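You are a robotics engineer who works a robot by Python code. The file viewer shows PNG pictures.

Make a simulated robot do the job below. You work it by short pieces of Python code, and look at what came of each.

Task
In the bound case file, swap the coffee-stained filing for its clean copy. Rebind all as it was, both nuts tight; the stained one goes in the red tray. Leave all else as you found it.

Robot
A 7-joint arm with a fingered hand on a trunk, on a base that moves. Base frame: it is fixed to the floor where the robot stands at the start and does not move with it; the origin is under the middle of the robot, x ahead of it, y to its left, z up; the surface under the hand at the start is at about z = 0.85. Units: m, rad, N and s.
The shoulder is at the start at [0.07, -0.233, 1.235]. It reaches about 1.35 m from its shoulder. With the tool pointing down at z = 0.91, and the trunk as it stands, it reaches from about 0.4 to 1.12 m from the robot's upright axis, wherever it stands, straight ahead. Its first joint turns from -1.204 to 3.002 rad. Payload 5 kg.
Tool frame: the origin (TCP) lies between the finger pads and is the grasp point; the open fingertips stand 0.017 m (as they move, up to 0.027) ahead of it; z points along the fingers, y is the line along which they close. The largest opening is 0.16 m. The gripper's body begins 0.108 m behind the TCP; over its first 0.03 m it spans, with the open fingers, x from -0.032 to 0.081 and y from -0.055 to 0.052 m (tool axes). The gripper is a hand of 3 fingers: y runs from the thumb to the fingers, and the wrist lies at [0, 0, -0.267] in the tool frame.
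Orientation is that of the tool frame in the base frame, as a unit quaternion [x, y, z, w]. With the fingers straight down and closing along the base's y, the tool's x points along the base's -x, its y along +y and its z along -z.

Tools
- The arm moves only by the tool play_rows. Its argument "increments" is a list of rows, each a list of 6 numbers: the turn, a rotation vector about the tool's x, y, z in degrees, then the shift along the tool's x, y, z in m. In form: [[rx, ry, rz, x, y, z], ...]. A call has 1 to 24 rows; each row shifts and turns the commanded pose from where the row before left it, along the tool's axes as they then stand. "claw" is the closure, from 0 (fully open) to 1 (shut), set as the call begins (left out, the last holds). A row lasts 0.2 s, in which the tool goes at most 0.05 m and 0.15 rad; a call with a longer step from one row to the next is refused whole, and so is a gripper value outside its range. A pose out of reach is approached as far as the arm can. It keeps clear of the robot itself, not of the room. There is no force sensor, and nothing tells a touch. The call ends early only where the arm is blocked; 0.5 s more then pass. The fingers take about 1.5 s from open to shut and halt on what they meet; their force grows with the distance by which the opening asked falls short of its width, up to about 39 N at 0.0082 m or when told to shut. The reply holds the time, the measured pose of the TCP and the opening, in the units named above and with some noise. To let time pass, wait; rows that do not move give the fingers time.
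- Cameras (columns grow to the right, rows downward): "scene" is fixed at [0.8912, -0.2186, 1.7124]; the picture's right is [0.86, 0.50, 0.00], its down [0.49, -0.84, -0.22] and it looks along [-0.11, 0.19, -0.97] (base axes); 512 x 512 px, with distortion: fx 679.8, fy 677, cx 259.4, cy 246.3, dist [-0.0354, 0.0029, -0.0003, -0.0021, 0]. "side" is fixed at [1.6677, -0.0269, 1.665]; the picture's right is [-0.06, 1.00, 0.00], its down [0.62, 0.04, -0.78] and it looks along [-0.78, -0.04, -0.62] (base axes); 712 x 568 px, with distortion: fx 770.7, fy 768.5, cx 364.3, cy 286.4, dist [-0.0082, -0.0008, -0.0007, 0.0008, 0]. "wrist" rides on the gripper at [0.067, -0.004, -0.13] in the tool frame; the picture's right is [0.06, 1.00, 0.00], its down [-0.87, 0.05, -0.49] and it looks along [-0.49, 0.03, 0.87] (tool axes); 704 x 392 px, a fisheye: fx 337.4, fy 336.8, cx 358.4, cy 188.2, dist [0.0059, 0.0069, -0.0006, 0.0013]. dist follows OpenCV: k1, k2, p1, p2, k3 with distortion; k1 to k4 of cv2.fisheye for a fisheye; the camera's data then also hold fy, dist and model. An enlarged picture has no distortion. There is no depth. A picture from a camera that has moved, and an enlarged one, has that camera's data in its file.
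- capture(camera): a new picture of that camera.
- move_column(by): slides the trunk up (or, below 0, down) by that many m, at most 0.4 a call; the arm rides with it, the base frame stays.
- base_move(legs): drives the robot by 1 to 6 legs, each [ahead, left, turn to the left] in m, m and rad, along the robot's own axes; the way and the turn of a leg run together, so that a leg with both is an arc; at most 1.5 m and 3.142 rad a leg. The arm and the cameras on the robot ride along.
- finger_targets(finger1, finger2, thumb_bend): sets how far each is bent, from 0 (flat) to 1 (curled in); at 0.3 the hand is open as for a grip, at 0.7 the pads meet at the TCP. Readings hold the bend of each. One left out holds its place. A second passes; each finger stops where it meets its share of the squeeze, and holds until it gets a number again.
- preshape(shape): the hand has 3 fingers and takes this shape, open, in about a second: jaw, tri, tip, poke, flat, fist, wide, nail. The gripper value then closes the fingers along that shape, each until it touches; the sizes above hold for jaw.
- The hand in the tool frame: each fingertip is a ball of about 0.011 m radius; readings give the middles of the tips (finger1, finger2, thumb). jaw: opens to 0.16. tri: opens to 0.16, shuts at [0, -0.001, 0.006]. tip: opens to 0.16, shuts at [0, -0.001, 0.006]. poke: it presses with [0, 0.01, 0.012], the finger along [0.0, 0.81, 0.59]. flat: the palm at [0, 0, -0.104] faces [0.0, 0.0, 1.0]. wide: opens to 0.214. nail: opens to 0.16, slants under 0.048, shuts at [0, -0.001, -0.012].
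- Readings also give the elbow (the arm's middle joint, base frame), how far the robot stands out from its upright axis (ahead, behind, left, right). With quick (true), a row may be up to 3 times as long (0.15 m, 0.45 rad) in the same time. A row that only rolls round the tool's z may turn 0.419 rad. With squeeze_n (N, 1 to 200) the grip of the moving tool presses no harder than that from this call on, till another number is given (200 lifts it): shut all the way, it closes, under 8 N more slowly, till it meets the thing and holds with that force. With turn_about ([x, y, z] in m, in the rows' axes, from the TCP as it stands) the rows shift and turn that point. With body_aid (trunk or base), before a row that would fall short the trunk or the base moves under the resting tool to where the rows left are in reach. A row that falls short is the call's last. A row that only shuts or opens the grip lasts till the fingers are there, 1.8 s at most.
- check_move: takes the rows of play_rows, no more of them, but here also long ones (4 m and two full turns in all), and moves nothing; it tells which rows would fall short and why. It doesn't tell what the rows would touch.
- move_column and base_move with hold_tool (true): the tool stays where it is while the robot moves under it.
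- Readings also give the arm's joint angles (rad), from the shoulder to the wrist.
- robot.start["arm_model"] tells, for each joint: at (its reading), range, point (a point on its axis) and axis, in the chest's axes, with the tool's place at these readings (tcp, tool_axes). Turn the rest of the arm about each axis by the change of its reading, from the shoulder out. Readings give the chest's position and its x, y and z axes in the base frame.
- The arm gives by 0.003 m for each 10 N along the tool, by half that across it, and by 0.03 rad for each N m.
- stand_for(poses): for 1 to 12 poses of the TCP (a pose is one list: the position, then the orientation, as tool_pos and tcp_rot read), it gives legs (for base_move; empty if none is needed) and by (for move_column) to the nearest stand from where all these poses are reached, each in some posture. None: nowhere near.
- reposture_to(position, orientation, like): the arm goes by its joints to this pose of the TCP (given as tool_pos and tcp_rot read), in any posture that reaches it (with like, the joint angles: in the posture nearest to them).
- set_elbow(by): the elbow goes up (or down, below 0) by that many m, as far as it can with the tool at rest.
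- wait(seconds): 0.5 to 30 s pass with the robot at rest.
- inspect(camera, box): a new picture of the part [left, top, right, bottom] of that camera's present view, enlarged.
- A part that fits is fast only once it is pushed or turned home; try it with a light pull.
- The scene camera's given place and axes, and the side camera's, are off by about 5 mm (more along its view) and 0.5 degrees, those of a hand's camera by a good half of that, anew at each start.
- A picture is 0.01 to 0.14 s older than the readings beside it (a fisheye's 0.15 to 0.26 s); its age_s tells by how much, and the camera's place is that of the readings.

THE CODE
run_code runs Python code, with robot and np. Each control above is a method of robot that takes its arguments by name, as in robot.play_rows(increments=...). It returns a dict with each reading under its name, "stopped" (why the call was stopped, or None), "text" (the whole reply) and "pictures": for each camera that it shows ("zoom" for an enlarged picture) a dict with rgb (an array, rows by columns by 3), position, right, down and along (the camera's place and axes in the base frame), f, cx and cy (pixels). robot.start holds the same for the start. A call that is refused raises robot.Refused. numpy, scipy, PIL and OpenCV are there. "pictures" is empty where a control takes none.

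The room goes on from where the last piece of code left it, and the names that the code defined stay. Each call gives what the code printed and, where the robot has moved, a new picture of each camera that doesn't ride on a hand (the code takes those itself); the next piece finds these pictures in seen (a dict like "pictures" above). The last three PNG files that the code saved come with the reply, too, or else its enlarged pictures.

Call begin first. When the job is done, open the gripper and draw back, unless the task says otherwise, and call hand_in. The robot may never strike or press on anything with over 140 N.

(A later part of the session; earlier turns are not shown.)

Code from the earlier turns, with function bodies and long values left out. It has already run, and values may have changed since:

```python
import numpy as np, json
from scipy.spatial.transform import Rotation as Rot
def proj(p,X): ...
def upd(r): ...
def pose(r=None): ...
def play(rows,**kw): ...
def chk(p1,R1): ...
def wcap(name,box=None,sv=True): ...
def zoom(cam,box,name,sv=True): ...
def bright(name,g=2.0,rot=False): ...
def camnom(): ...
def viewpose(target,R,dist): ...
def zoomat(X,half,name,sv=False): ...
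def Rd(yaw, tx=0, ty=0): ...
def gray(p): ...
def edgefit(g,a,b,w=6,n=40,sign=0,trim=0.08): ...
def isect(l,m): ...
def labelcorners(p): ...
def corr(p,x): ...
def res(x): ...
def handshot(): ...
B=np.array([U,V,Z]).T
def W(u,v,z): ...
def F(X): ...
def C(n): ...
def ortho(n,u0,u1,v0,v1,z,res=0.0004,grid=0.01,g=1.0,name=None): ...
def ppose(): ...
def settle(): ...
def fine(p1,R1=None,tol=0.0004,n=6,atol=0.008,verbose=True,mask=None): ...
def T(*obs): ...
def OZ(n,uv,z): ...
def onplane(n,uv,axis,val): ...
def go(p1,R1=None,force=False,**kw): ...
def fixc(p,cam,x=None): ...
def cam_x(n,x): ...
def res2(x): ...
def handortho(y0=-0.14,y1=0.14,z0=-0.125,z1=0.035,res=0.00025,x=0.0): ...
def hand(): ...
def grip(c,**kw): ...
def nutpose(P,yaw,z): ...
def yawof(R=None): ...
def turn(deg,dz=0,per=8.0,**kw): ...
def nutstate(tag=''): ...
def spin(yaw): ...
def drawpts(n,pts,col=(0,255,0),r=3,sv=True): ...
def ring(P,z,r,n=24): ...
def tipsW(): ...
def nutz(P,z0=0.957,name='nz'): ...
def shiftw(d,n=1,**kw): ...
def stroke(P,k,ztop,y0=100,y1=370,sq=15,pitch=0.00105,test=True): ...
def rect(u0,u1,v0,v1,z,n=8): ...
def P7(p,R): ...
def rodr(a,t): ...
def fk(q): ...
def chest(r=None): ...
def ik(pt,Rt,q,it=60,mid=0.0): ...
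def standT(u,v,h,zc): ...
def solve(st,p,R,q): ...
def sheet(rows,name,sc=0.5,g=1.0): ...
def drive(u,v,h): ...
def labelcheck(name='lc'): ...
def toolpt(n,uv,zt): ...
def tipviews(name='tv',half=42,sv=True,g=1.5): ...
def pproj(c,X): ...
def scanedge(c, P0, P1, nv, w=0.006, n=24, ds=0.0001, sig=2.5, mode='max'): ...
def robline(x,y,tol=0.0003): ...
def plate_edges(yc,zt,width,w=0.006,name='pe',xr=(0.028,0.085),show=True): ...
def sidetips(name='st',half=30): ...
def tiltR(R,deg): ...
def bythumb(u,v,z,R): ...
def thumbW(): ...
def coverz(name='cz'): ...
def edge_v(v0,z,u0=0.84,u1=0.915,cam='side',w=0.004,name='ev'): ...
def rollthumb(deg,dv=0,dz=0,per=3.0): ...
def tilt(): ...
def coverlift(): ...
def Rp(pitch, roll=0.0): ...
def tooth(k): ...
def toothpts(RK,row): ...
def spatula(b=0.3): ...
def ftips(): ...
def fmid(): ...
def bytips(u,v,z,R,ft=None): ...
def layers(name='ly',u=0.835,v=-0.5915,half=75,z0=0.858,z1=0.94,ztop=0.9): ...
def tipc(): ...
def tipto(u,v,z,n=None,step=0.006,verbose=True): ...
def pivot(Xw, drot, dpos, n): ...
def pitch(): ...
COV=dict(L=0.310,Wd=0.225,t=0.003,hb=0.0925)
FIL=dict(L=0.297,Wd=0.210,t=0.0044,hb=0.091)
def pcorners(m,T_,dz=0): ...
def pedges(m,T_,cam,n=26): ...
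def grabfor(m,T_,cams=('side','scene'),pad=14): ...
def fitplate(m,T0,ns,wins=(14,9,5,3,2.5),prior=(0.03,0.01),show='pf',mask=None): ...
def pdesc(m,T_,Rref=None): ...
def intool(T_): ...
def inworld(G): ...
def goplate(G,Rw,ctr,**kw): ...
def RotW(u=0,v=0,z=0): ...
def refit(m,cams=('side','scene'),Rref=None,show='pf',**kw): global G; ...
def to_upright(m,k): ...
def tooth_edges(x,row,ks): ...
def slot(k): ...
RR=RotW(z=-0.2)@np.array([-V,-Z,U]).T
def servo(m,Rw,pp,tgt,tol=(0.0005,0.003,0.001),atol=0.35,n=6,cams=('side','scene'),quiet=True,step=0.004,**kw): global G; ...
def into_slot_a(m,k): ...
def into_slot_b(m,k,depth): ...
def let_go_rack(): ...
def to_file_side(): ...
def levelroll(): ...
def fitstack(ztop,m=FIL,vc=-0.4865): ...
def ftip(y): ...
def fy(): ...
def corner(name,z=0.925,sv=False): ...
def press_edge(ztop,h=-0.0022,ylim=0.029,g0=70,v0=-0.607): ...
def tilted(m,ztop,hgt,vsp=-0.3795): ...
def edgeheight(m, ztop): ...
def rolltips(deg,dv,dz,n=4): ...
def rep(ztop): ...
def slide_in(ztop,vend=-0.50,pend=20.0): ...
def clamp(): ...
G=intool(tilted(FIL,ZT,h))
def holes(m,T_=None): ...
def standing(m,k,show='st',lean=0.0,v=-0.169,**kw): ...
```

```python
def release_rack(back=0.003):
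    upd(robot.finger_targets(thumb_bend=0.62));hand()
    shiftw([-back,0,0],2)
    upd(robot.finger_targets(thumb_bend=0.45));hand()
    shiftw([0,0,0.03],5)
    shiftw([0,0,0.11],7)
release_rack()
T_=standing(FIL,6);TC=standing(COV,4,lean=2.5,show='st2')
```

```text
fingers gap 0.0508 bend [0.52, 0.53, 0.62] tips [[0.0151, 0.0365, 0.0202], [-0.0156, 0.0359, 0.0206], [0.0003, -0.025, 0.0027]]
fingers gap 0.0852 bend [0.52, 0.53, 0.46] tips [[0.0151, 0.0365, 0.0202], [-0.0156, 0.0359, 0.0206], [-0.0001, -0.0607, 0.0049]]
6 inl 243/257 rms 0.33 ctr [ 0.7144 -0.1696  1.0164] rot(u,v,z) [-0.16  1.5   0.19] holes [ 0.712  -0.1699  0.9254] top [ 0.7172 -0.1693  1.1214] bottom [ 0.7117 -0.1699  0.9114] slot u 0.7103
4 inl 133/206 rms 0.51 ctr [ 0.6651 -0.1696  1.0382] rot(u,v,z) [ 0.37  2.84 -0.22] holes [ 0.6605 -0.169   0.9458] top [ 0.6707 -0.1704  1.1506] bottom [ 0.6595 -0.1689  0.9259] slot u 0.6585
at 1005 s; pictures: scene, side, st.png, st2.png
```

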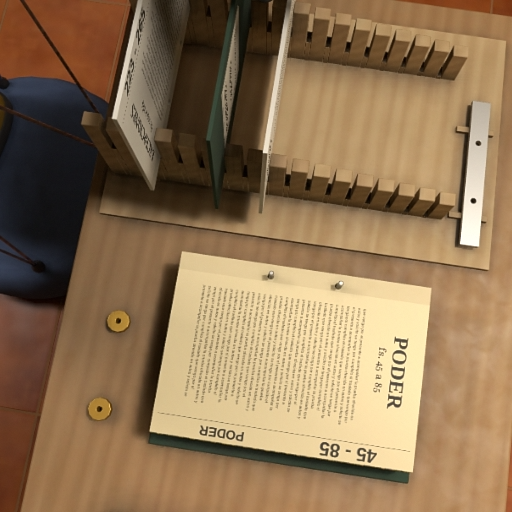

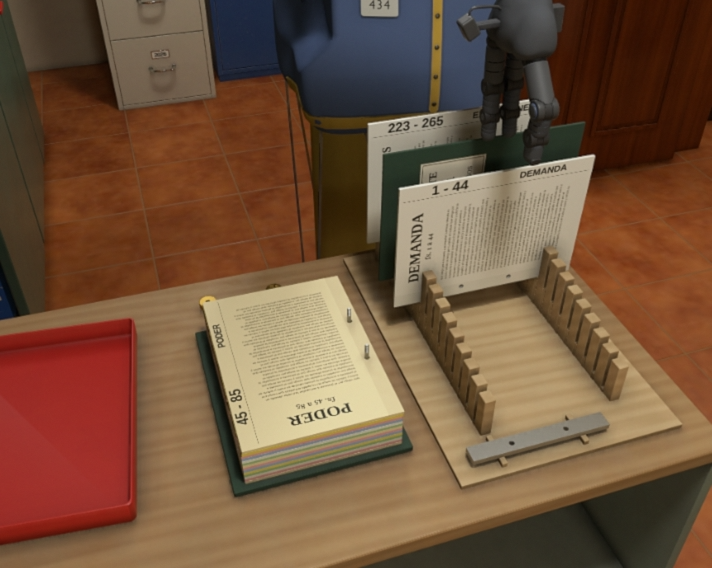

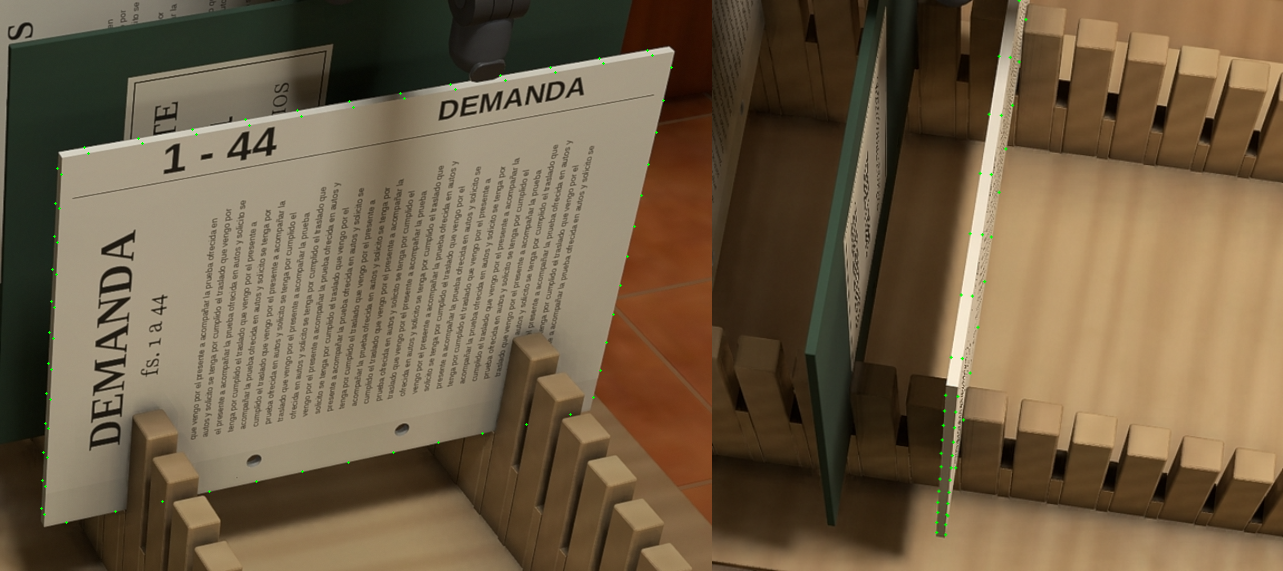

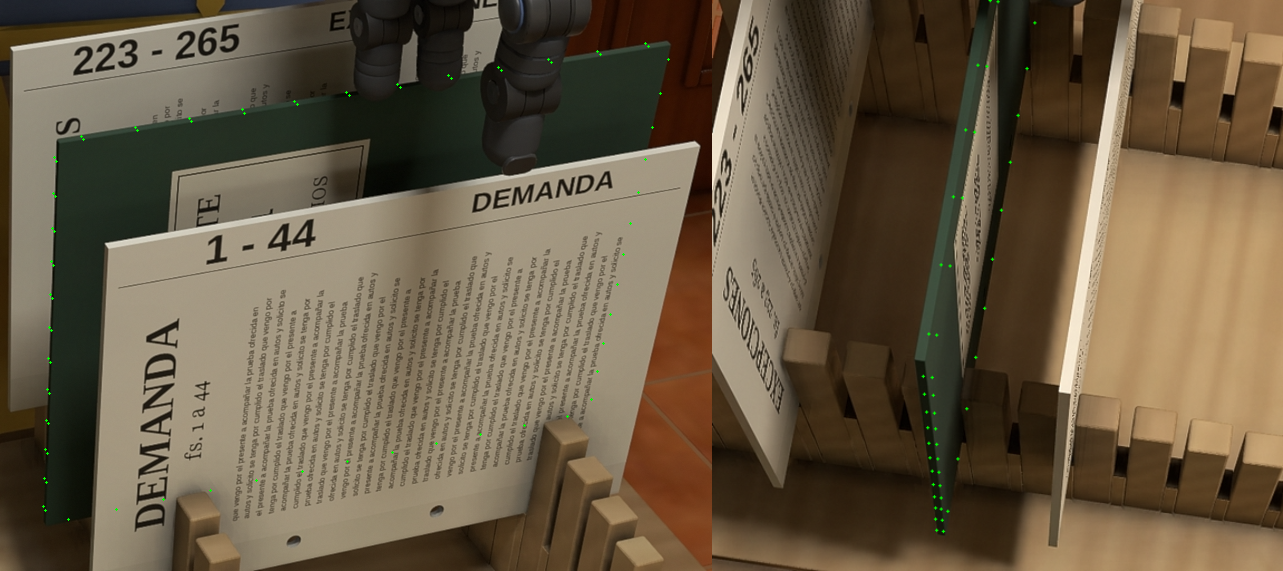

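```python
to_file_side();spatula(0.45)
ZT=0.9238
def flatfit(m,ztop,show='ff'):
    T0=(B,W(0.7745,-0.4865,ztop));T_,info=fitplate(m,T0,grabfor(m,T0),show=show,wins=(6,4,3,2.5));print(info,pdesc(m,T_));return T_
flatfit(FIL,ZT)
press_edge(ZT);corner('c0')
shiftw([0,0,0.004],3);corner('c1');rep(ZT)
shiftw([0,0,0.004],3);corner('c2');rep(ZT)
sheet([['c0','c1','c2']],'cs',0.7)
```

```text
fingers gap 0.0684 bend [0.6, 0.64, 0.46] tips [[0.0155, 0.0194, 0.0195], [-0.0148, 0.0122, 0.0163], [0.0006, -0.0621, 0.005]]
inl 245/252 rms 0.31 ctr [ 0.7732 -0.4859  0.9238] rot(u,v,z) [-0.02 -0.06  0.03] holes [ 0.7732 -0.3949  0.9238]
t 1024.9 at [ 0.7735 -0.5983  0.9448] err [ 1.  -0.5 -1. ] deg [-0.09  0.16 -0.13] n 5 q [2.014, 0.979, -2.208, 1.759, -1.061, 0.473, -2.515] gap 0.0686
[0.0194 0.0111] [ 0.774  -0.6065  0.9226]
   [0.0194 0.0111] [[-0.6065, 0.9183], [-0.5997, 0.9237]]
   [0.0194 0.012 ] [[-0.6045, 0.9182], [-0.5981, 0.9219]]
   [0.0194 0.0149] [[-0.6031, 0.9198], [-0.5995, 0.9227]]
   [0.0194 0.0156] [[-0.6017, 0.9196], [-0.5986, 0.922]]
   [0.0194 0.017 ] [[-0.6003, 0.9215], [-0.5989, 0.9243]]
   [0.0202 0.0187] [[-0.5992, 0.92], [-0.5981, 0.921]]
   [0.0224 0.0214] [[-0.5979, 0.9192], [-0.5973, 0.92]]
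   [0.0231 0.0216] [[-0.5996, 0.9201], [-0.5983, 0.9208]]
   [0.0238 0.0227] [[-0.5979, 0.9197], [-0.5974, 0.9212]]
   [0.0261 0.0255] [[-0.5989, 0.9198], [-0.5985, 0.9203]]
   [0.0274 0.0258] [[-0.5975, 0.9207], [-0.5956, 0.9202]]
  pitch 70.58 fy [0.0274 0.0258] tip [ 0.7734 -0.5981  0.9246] edge raised 5.4, its underside above tip centre 0.2
  pitch 70.65 fy [0.0274 0.0258] tip [ 0.7731 -0.597   0.9295] edge raised 9.4, its underside above tip centre -0.7
at 1041 s; pictures: scene, side, ff.png, cs.png
```

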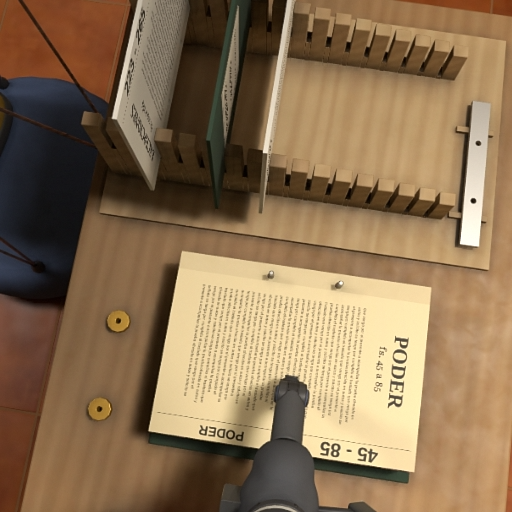

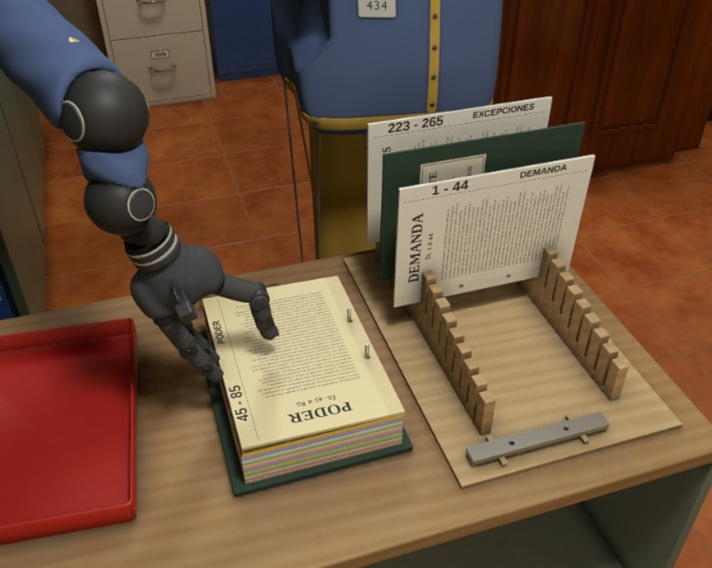

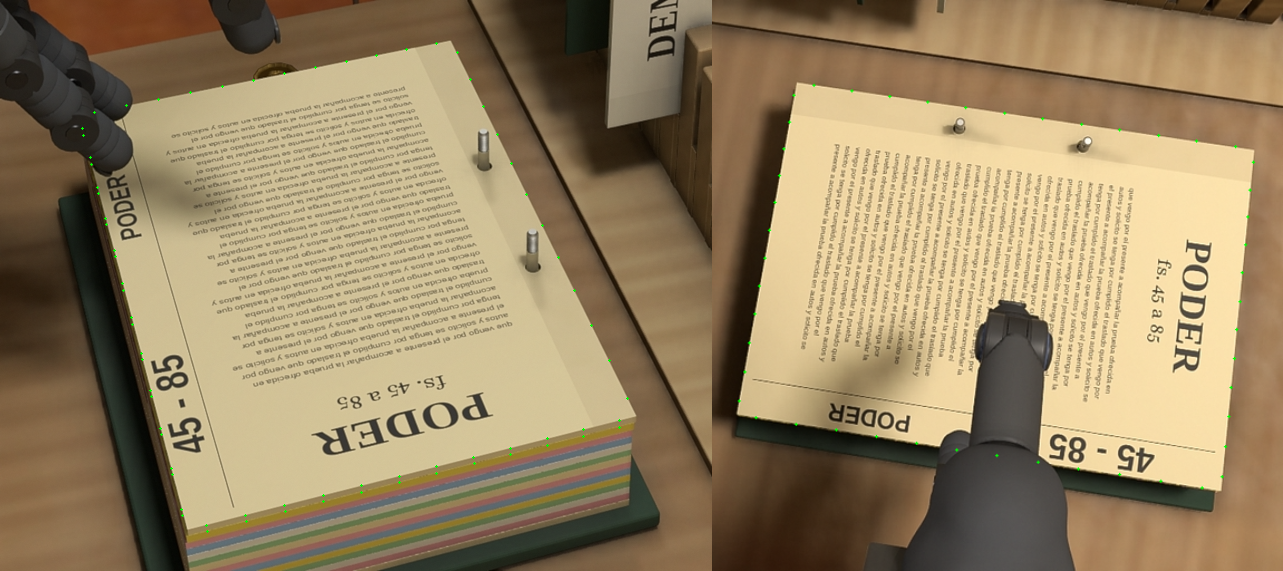

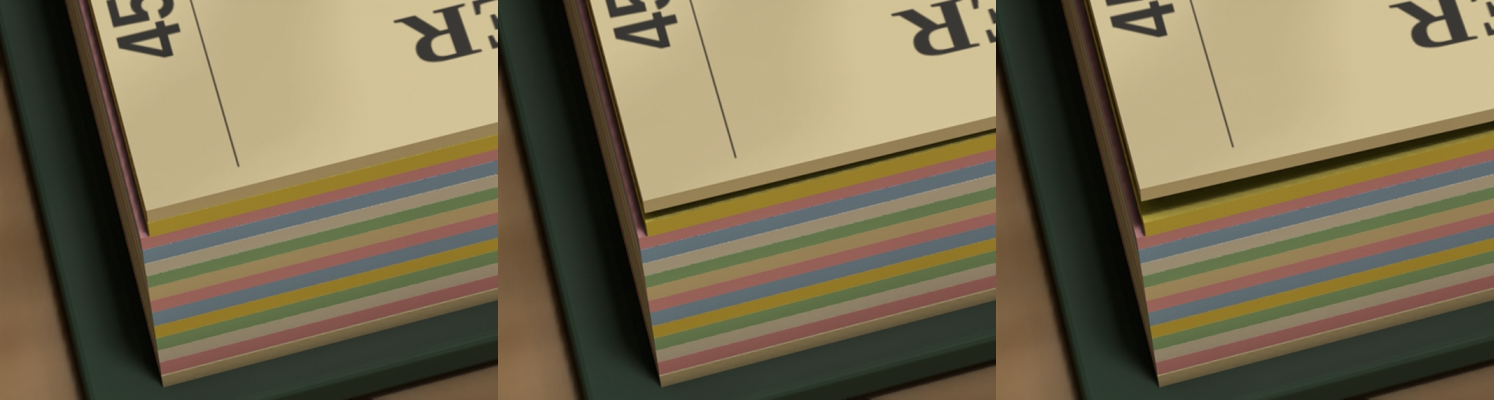

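```python
def roll_under(ztop):
    for dv,dz in [(0.0003,0.003),(0.0005,0.003),(0.001,0.003)]:
        rolltips(12,dv,dz);h=rep(ztop)
        if h<0.006:print('LOST');return False
    rolltips(11.5,0.0012,0.001);h=rep(ztop)
    return h>0.015
print(roll_under(ZT))
corner('c0');wcap('w');sheet([['c0']],'cs',0.7)
```

```text
pitch 59.03 fy [0.0274 0.0258] tip [ 0.7736 -0.5975  0.9334] edge raised 14.6, its underside above tip centre 0.6
  pitch 46.81 fy [0.0262 0.0248] tip [ 0.7745 -0.5966  0.9361] edge raised 21.0, its underside above tip centre 4.3
  pitch 33.97 fy [0.0197 0.0145] tip [ 0.7748 -0.5881  0.9474] edge raised 42.6, its underside above tip centre 14.6
  pitch 22.78 fy [0.0197 0.0145] tip [ 0.774  -0.5874  0.9472] edge raised 42.6, its underside above tip centre 14.8
True
at 1048 s; pictures: scene, side, w.png, cs.png
```

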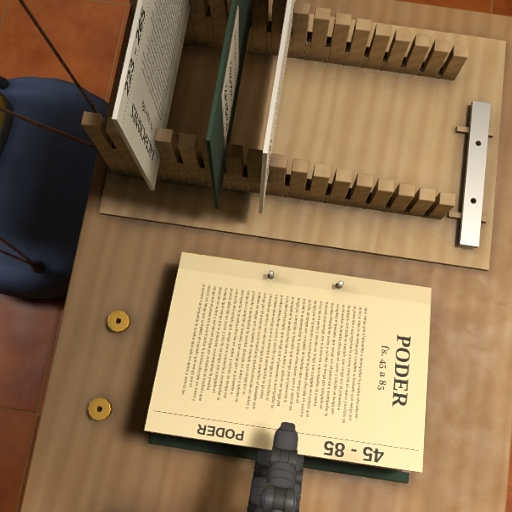

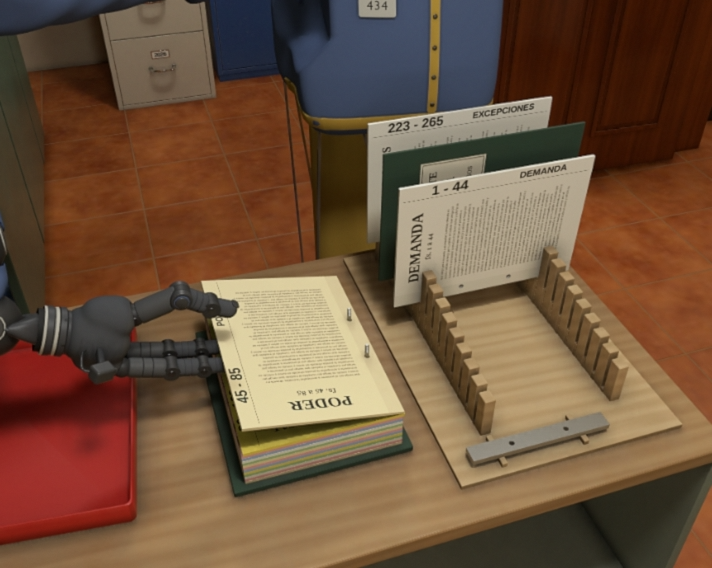

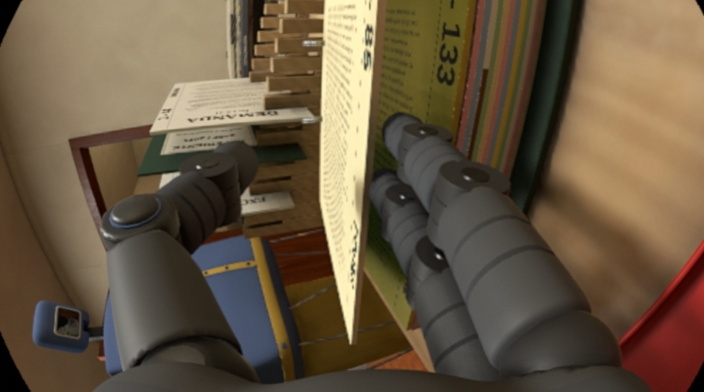

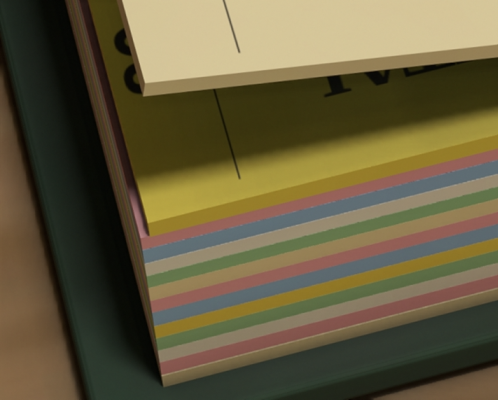

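```python
def slide_in(ztop,vend=-0.497,pend=19.5):
    zn=ztop-0.00445
    c=tipc();tipto(0.7745,c[1]+0.014,c[2]-0.003,step=0.004,verbose=False);rep(ztop)
    c=tipc();dp=pend-pitch();pivot(c,(-dp*0.7,0,0),(0.7745-c[0],0.025,(zn+0.0185)-c[2]),6);rep(ztop)
    c=tipc();dp=pend-pitch();pivot(c,(-dp,0,0),(0.7745-c[0],vend-c[1],(zn+0.0165)-c[2]),9);rep(ztop)
def clamp(m,ztop):
    global G
    play([[0]*6],squeeze_n=28)
    upd(robot.finger_targets(thumb_bend=1.0));upd(robot.wait(seconds=1.0));hand()
    h=edgeheight(m,ztop);G=intool(tilted(m,ztop,h));T_=refit(m);print(pitch(),np.round(G[0],3)[1],G[1]);return T_
slide_in(ZT);T_=clamp(FIL,ZT);wcap('w')
```

```text
pitch 22.7 fy [0.0197 0.0145] tip [ 0.7745 -0.5728  0.9456] edge raised 43.4, its underside above tip centre 17.2
  pitch 20.3 fy [0.0197 0.0145] tip [ 0.7742 -0.5471  0.9378] edge raised 40.6, its underside above tip centre 22.2
  pitch 19.83 fy [0.0197 0.0145] tip [ 0.775  -0.4972  0.9353] edge raised 50.6, its underside above tip centre 34.7
fingers gap 0.0269 bend [0.59, 0.59, 0.72] tips [[0.0157, 0.0219, 0.0194], [-0.0149, 0.0203, 0.0197], [0.0004, 0.0002, -0.0149]]
inl 251/279 rms 0.33 ctr [ 0.7733 -0.4846  0.9443] rot(u,v,z) [-11.4   -0.09   0.05] holes [ 0.7732 -0.3954  0.9263]
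18.2 [ 0.002 -0.118 -0.993] [-0.0014  0.0086  0.0263]
at 1057 s; pictures: scene, side, pf.png, w.png
```

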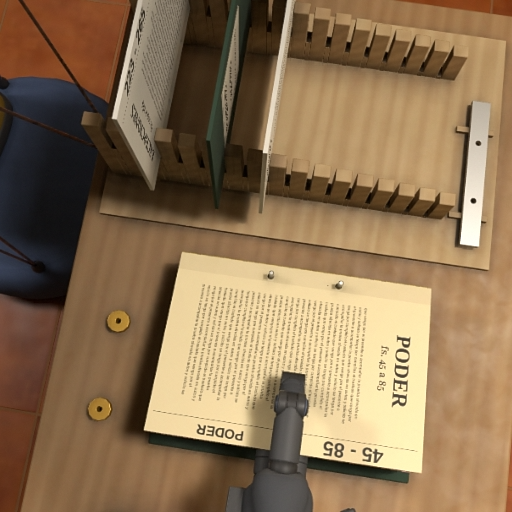

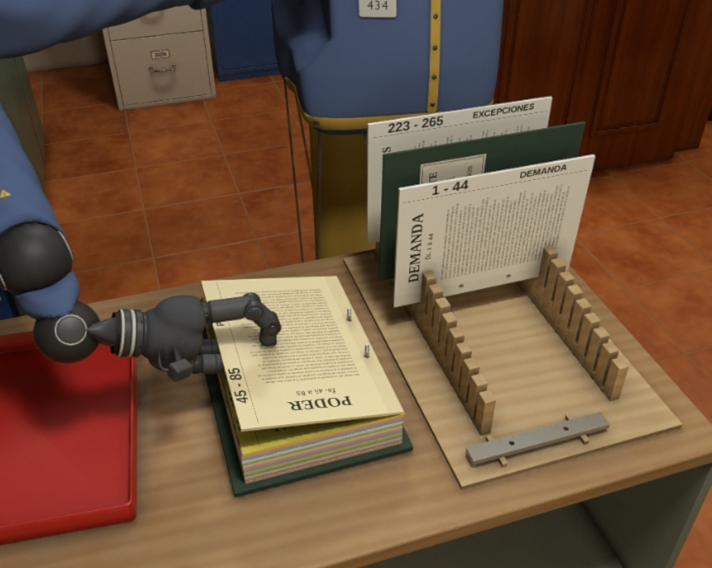

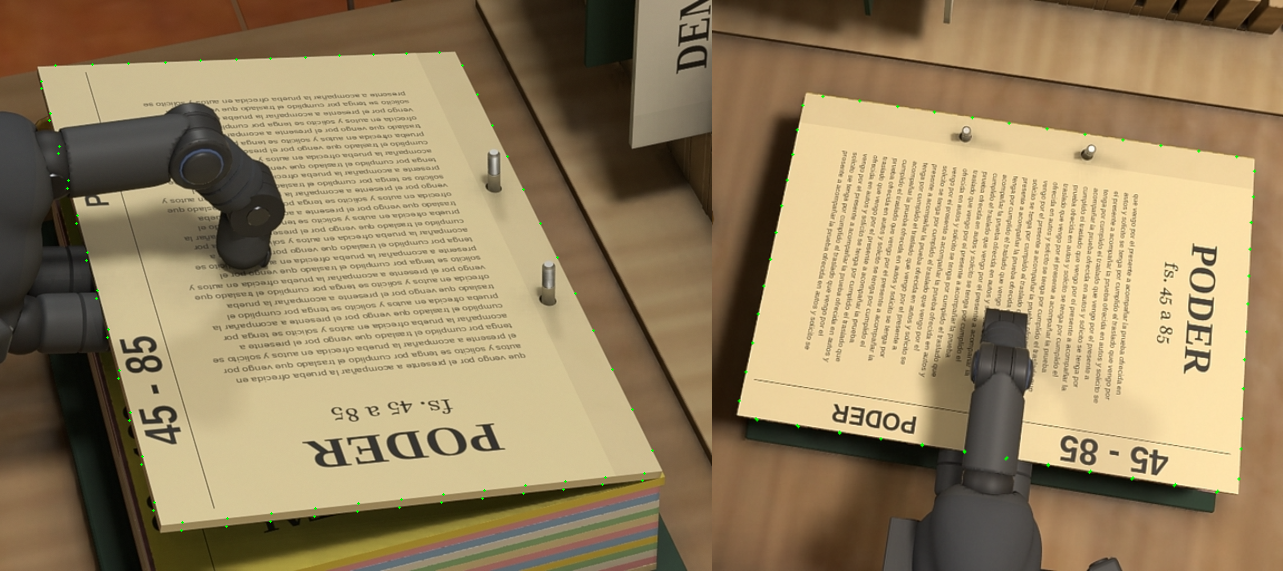

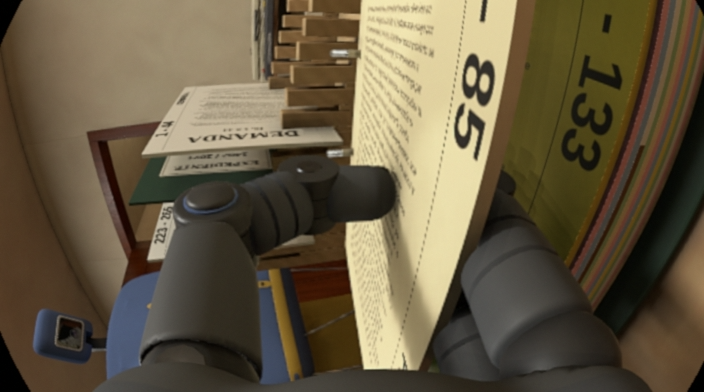

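```python
def tiltof(T_): return -np.degrees(F(Rot.from_matrix(T_[0]@B.T).as_rotvec()))[0]
def lift_off(m,T_):
    for i in range(12):
        h=holes(m,T_)
        if h[2]>0.958:break
        d=float(np.clip(tiltof(T_)-7.5,0,3.0)) if pitch()>7 else 0.0
        pivot(h,(d,0,0),(0,0.0007 if i<3 else 0,0.008),5);T_=refit(m);print('    ',pitch(),fy(),np.round(G[0],3)[1,1],np.round(G[1],4))
    else: raise RuntimeError('not rising')
    shiftw([0,0,0.02],5);T_=refit(m);hand();print(np.round(G[0],3),G[1]);return T_
T_=lift_off(FIL,T_)
```

```text
inl 250/279 rms 0.33 ctr [ 0.7736 -0.4847  0.944 ] rot(u,v,z) [-11.29  -0.1    0.04] holes [ 0.7736 -0.3954  0.9262]
     15.85 [0.0249 0.0251] -0.079 [-0.0017  0.0118  0.0284]
inl 250/272 rms 0.34 ctr [ 0.773  -0.4851  0.9426] rot(u,v,z) [-10.27  -0.    -0.02] holes [ 0.773  -0.3955  0.9264]
     13.32 [0.0265 0.0265] -0.053 [-0.0009  0.0143  0.0278]
inl 247/271 rms 0.32 ctr [ 0.7725 -0.4853  0.9427] rot(u,v,z) [-8.97  0.68 -0.24] holes [ 0.7728 -0.3954  0.9285]
     10.78 [0.0294 0.0294] -0.032 [-0.0017  0.0163  0.0292]
inl 247/271 rms 0.29 ctr [ 0.7734 -0.4856  0.9473] rot(u,v,z) [-8.54  0.72  0.11] holes [ 0.7731 -0.3957  0.9338]
     9.64 [0.0299 0.0291] -0.019 [-0.0014  0.0173  0.029 ]
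inl 250/272 rms 0.32 ctr [ 0.7732 -0.486   0.9521] rot(u,v,z) [-7.39  0.34  0.11] holes [ 0.773  -0.3958  0.9404]
     8.29 [0.031  0.0291] -0.016 [-0.0027  0.0173  0.0294]
inl 250/272 rms 0.32 ctr [ 0.7727 -0.4862  0.9602] rot(u,v,z) [-7.23  0.77  0.09] holes [ 0.7725 -0.3959  0.9487]
     8.3 [0.031  0.0291] -0.019 [-0.0017  0.0166  0.0295]
inl 252/271 rms 0.30 ctr [ 0.7738 -0.4871  0.9707] rot(u,v,z) [-6.7   0.57  0.17] holes [ 0.7734 -0.3967  0.9601]
     8.22 [0.0305 0.0291] -0.027 [-0.0029  0.018   0.0293]
inl 252/271 rms 0.32 ctr [ 0.7738 -0.4866  0.9789] rot(u,v,z) [-6.63  0.58  0.17] holes [ 0.7735 -0.3962  0.9684]
     8.24 [0.0305 0.0291] -0.028 [-0.0012  0.0171  0.0289]
inl 254/271 rms 0.32 ctr [ 0.7723 -0.4867  0.9991] rot(u,v,z) [-6.7   0.58  0.15] holes [ 0.772  -0.3963  0.9885]
fingers gap 0.0338 bend [0.55, 0.55, 0.84] tips [[0.015, 0.0305, 0.0204], [-0.0143, 0.0291, 0.0203], [0.0002, 0.0085, -0.021]]
[[ 1.     0.001  0.009]
 [ 0.009 -0.026 -1.   ]
 [-0.     1.    -0.026]] [-0.0017  0.0178  0.0302]
at 1073 s; pictures: scene, side, pf.png
```

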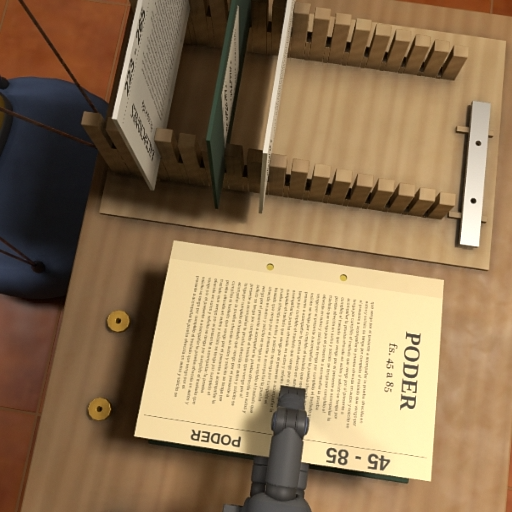

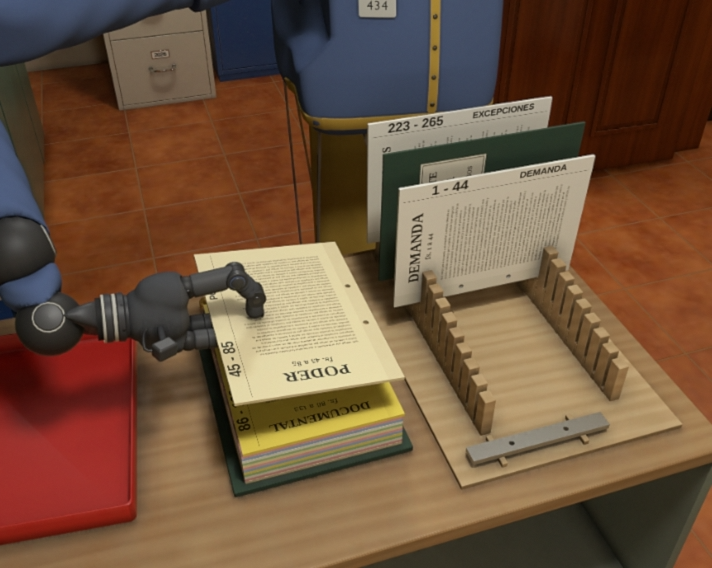

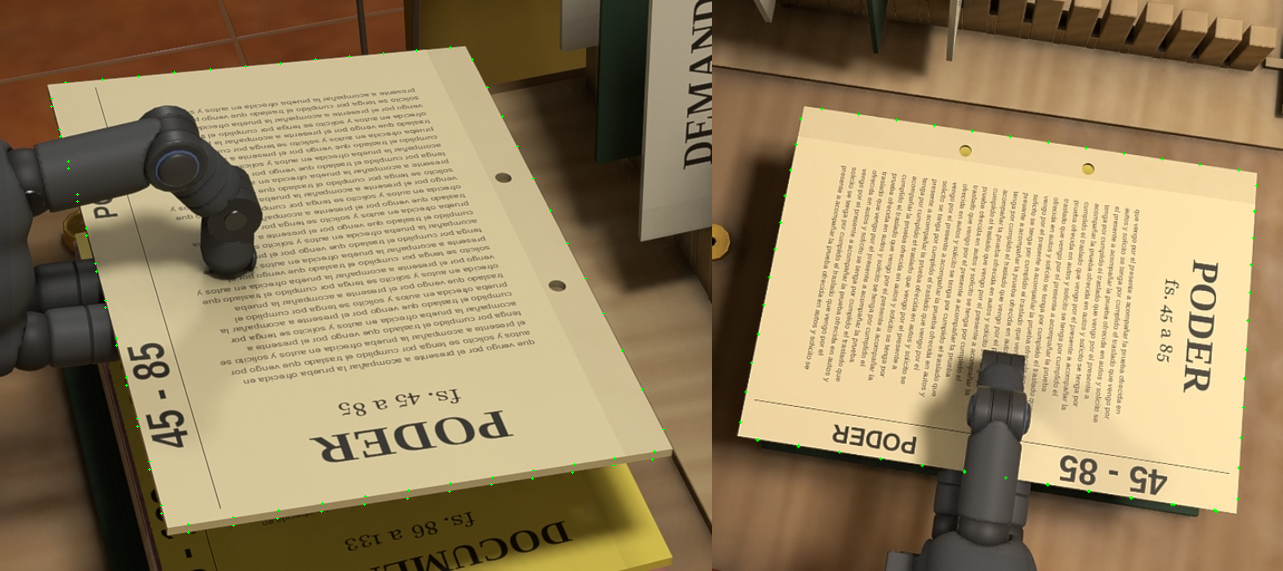

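```python
def to_upright(m,k):
    goplate(G,RotW(u=-7)@B,(0.7745,-0.50,1.06),step=0.02,verbose=False)
    goplate(G,RotW(u=-50)@B,(0.7745,-0.50,1.12),step=0.02,astep=0.09,verbose=False)
    goplate(G,RotW(u=-90)@B,(0.7745,-0.50,1.135),step=0.02,astep=0.09,verbose=False)
    s=slot(k)
    goplate(G,RR,(s['u']+0.004,-0.50,1.135),step=0.02,astep=0.1,verbose=False);hand()
    goplate(G,RR,(s['u']+0.004,-0.169,1.135),step=0.025,verbose=False)
    goplate(G,RR,(s['u']+0.004,-0.169,s['znear']+0.014+m['Wd']/2),step=0.02);hand()
to_upright(FIL,8);T_=refit(FIL,Rref=RR);print(np.round(G[0],3),G[1])
into_slot_a(FIL,8);T_=into_slot_b(FIL,8,0.006);hand()
```

```text
fingers gap 0.0336 bend [0.56, 0.56, 0.75] tips [[0.0153, 0.0289, 0.02], [-0.0151, 0.0284, 0.0197], [-0.0005, 0.0074, -0.019]]
t 1089.2 at [ 0.7825 -0.1709  1.1133] err [2.1 0.3 0.2] deg [ 0.01  0.08 -0.  ] q [2.178, 0.253, -1.96, 1.859, -1.196, 0.52, -0.164] gap 0.0329
fingers gap 0.0329 bend [0.56, 0.56, 0.77] tips [[0.0152, 0.0301, 0.0196], [-0.0151, 0.0284, 0.0197], [0.0004, 0.0066, -0.0204]]
inl 224/243 rms 0.39 ctr [ 0.7642 -0.1718  1.0838] rot(u,v,z) [-0.23 -0.76 -0.19] holes [ 0.7654 -0.1721  0.9928]
[[ 1.     0.003  0.012]
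 [ 0.013 -0.038 -0.999]
 [-0.002  0.999 -0.038]] [0.0007 0.0176 0.03  ]
 servo 1 inl 225/239 rms 0.39 at [ 0.7652 -0.1687  0.9621] err [ 0.8 -0.3 -0.4] rot [ 0.23 -0.31  0.16]
 servo 1 inl 215/239 rms 0.40 at [ 0.7621 -0.1686  0.9613] err [-0.3 -0.4  0.4] rot [ 0.25 -0.35  0.15]
inl 217/240 rms 0.38 ctr [ 0.7655 -0.1679  1.0615] rot(u,v,z) [ 1.59  0.37 -0.09] holes [ 0.7649 -0.1654  0.9706]
  bottom z [ 0.7648 -0.165   0.9566] slot [0.7621 0.9587 0.8992] tool moved [ 0.001  -0.0007 -0.0051] slip [-0.5  0.3 -0.3]
fingers gap 0.0339 bend [0.56, 0.56, 0.78] tips [[0.0147, 0.0309, 0.0198], [-0.0151, 0.0284, 0.0197], [0.0003, 0.007, -0.0216]]
at 1093 s; pictures: scene, side, pf.png
```

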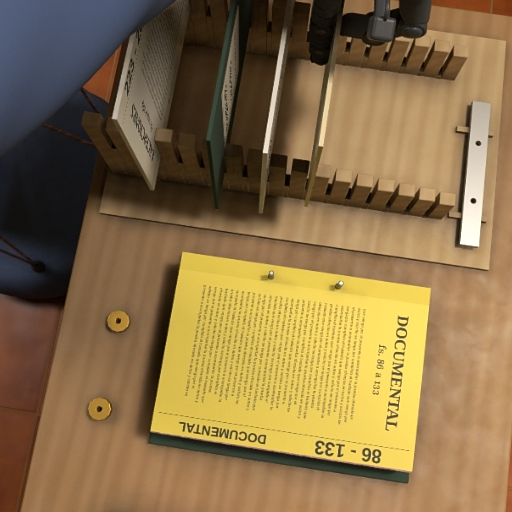

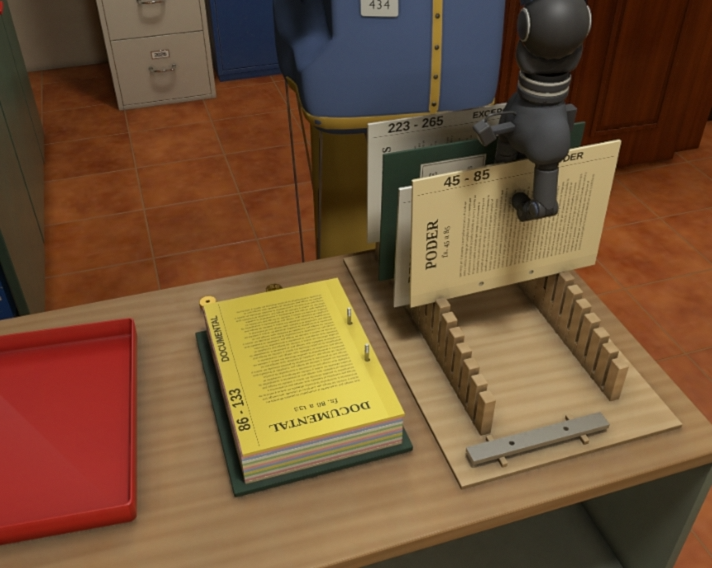

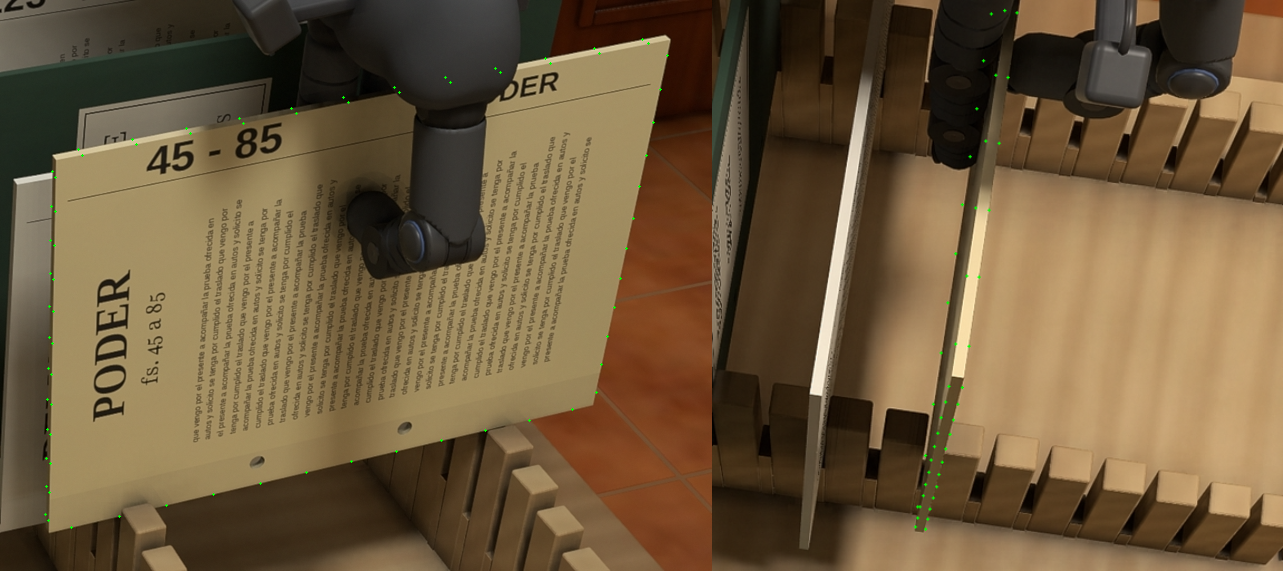

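```python
shiftw([0,0,0.0075],3);T_=refit(FIL,Rref=RR,wins=(8,5,3,2.5));print(F(T_[1]+T_[0]@[0,0.105,-0.0022]))
shiftw([-0.003,0,0],3);T_=refit(FIL,Rref=RR,wins=(8,5,3,2.5));print(F(T_[1]+T_[0]@[0,0.105,-0.0022]))
c=proj(C('D0'),W(0.762,-0.07,0.96))[0];zoom('side',[c[0]-40,c[1]-30,c[0]+40,c[1]+34],'z1',True)
zoom('scene',[290,0,370,80],'z2',True)
```

```text
inl 208/236 rms 0.37 ctr [ 0.7646 -0.1686  1.0658] rot(u,v,z) [ 0.48  0.22 -0.23] holes [ 0.7642 -0.1679  0.9748]
[ 0.762  -0.1677  0.9608]
inl 218/242 rms 0.43 ctr [ 0.7627 -0.1678  1.0657] rot(u,v,z) [ 0.47 -0.17  0.27] holes [ 0.763  -0.167   0.9747]
[ 0.7608 -0.1669  0.9607]
at 1096 s; pictures: scene, side, pf.png, z1.png, z2.png
```

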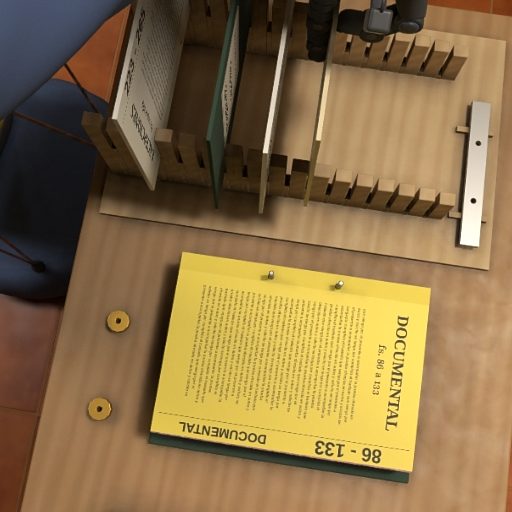

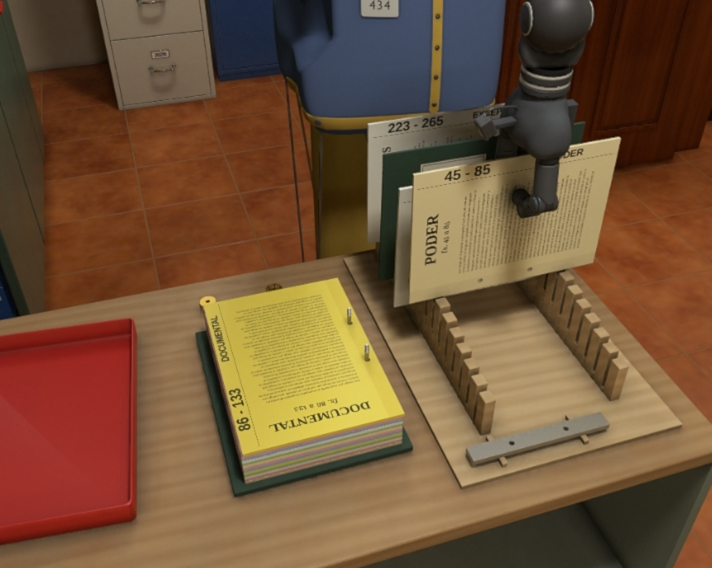

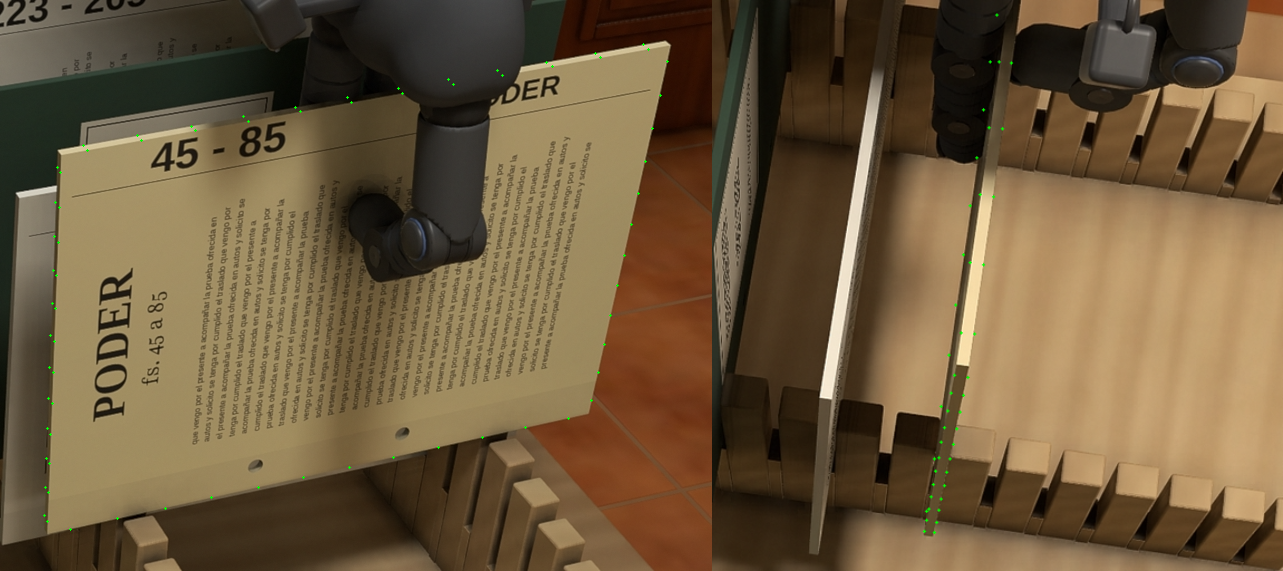

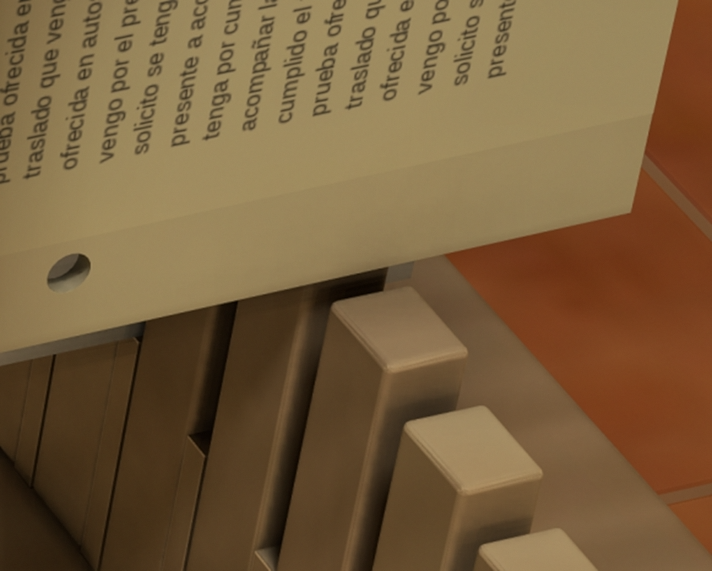

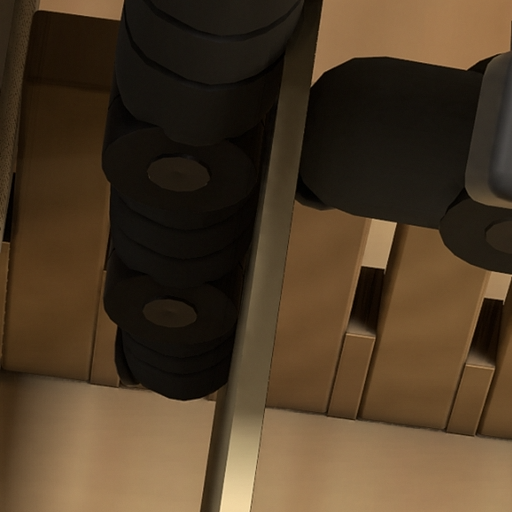

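```python
T_=into_slot_b(FIL,8,0.006);hand()
c=proj(C('D0'),W(0.762,-0.169,0.96))[0];zoom('side',[c[0]-100,c[1]-70,c[0]+100,c[1]+70],'z1',True)
```

```text
inl 214/239 rms 0.39 ctr [ 0.7622 -0.1681  1.0578] rot(u,v,z) [ 0.42 -0.55  0.21] holes [ 0.763  -0.1674  0.9669]
  bottom z [ 0.7632 -0.1673  0.9529] slot [0.7621 0.9587 0.8992] tool moved [-0.001   0.0008 -0.0083] slip [ 1.2 -0.3 -0.6]
fingers gap 0.0334 bend [0.56, 0.56, 0.81] tips [[0.0152, 0.0286, 0.0199], [-0.0151, 0.0284, 0.0197], [0.0004, 0.0066, -0.021]]
at 1098 s; pictures: scene, side, pf.png, z1.png
```

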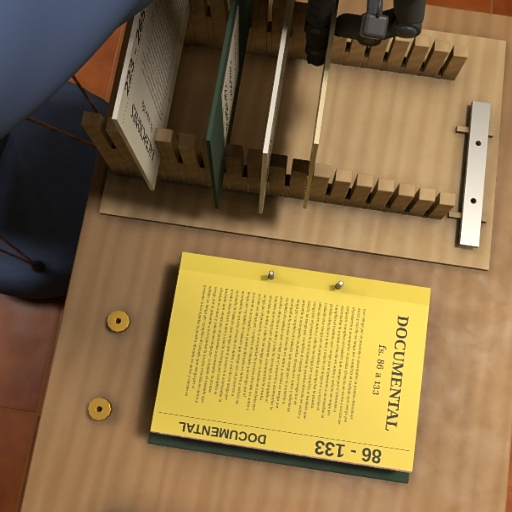

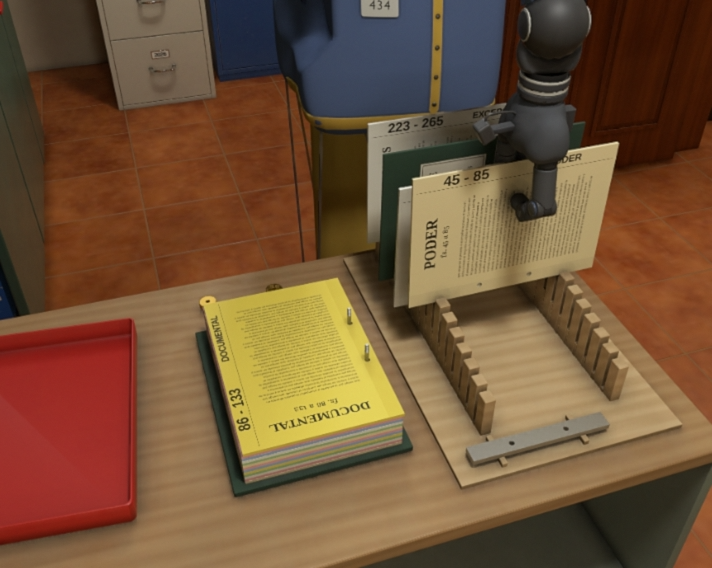

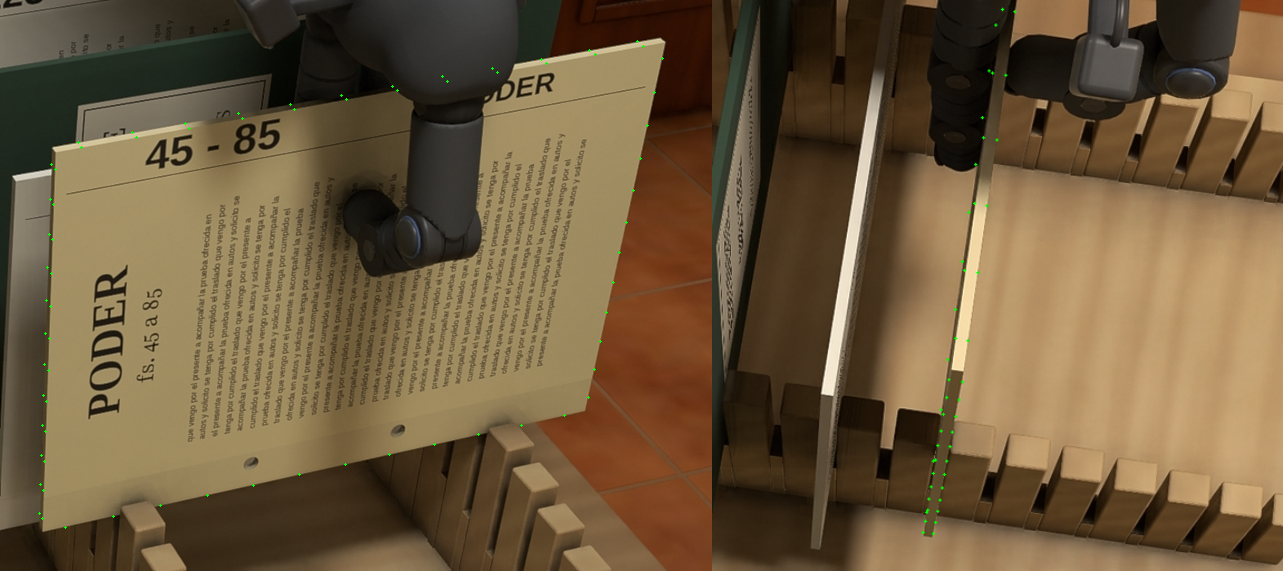

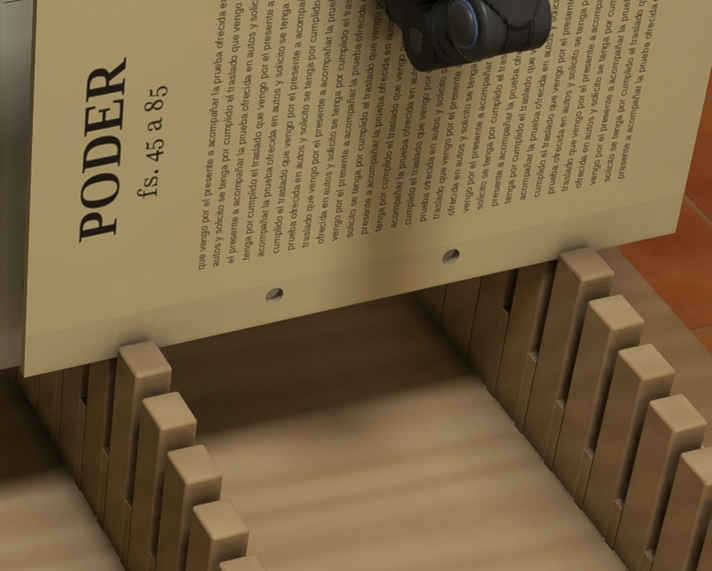

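```python
def seat(m,k):
    s=slot(k);shiftw([0.001,0,-0.004],2)
    T_=into_slot_b(m,k,0.035);T_=into_slot_b(m,k,0.059)
    z=F(T_[1]+T_[0]@[0,m['Wd']/2,0])[2];a=np.degrees(F(Rot.from_matrix(T_[0]@RR.T).as_rotvec()))
    print(np.round(G[0],3)[1],G[1],'tool',F(pose()[0]))
    if z>s['zb']+0.003 or abs(a[0])>1.2: raise RuntimeError('not seated')
    return T_
seat(FIL,8);release_rack();T_=standing(FIL,8,lean=1.0)
```

```text
inl 213/240 rms 0.37 ctr [ 0.7625 -0.1686  1.0287] rot(u,v,z) [ 0.22 -0.44  0.24] holes [ 0.7632 -0.1682  0.9377]
  bottom z [ 0.7633 -0.1682  0.9237] slot [0.7621 0.9587 0.8992] tool moved [-0.0019 -0.0014 -0.0242] slip [-1.7 -0.4 -0. ]
inl 212/243 rms 0.39 ctr [ 0.7627 -0.168   1.0046] rot(u,v,z) [-0.05 -0.44  0.23] holes [ 0.7633 -0.1681  0.9137]
  bottom z [ 0.7635 -0.1681  0.8997] slot [0.7621 0.9587 0.8992] tool moved [ 0.0005  0.0015 -0.0233] slip [0.9 0.2 0.7]
[ 0.002 -0.045 -0.999] [0.0002 0.0178 0.0306] tool [ 0.7816 -0.1675  1.0346]
fingers gap 0.0435 bend [0.56, 0.56, 0.62] tips [[0.0152, 0.0286, 0.0199], [-0.0159, 0.0294, 0.0203], [0.0006, -0.0252, 0.0026]]
fingers gap 0.0756 bend [0.56, 0.56, 0.47] tips [[0.0152, 0.0286, 0.0199], [-0.0159, 0.0294, 0.0203], [-0.0001, -0.0582, 0.0052]]
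8 inl 227/254 rms 0.37 ctr [ 0.766  -0.168   1.0044] rot(u,v,z) [-0.16  1.22  0.13] holes [ 0.764  -0.1682  0.9135] top [ 0.7682 -0.1677  1.1094] bottom [ 0.7637 -0.1683  0.8995] slot u 0.7621
at 1111 s; pictures: scene, side, pf.png, st.png
```

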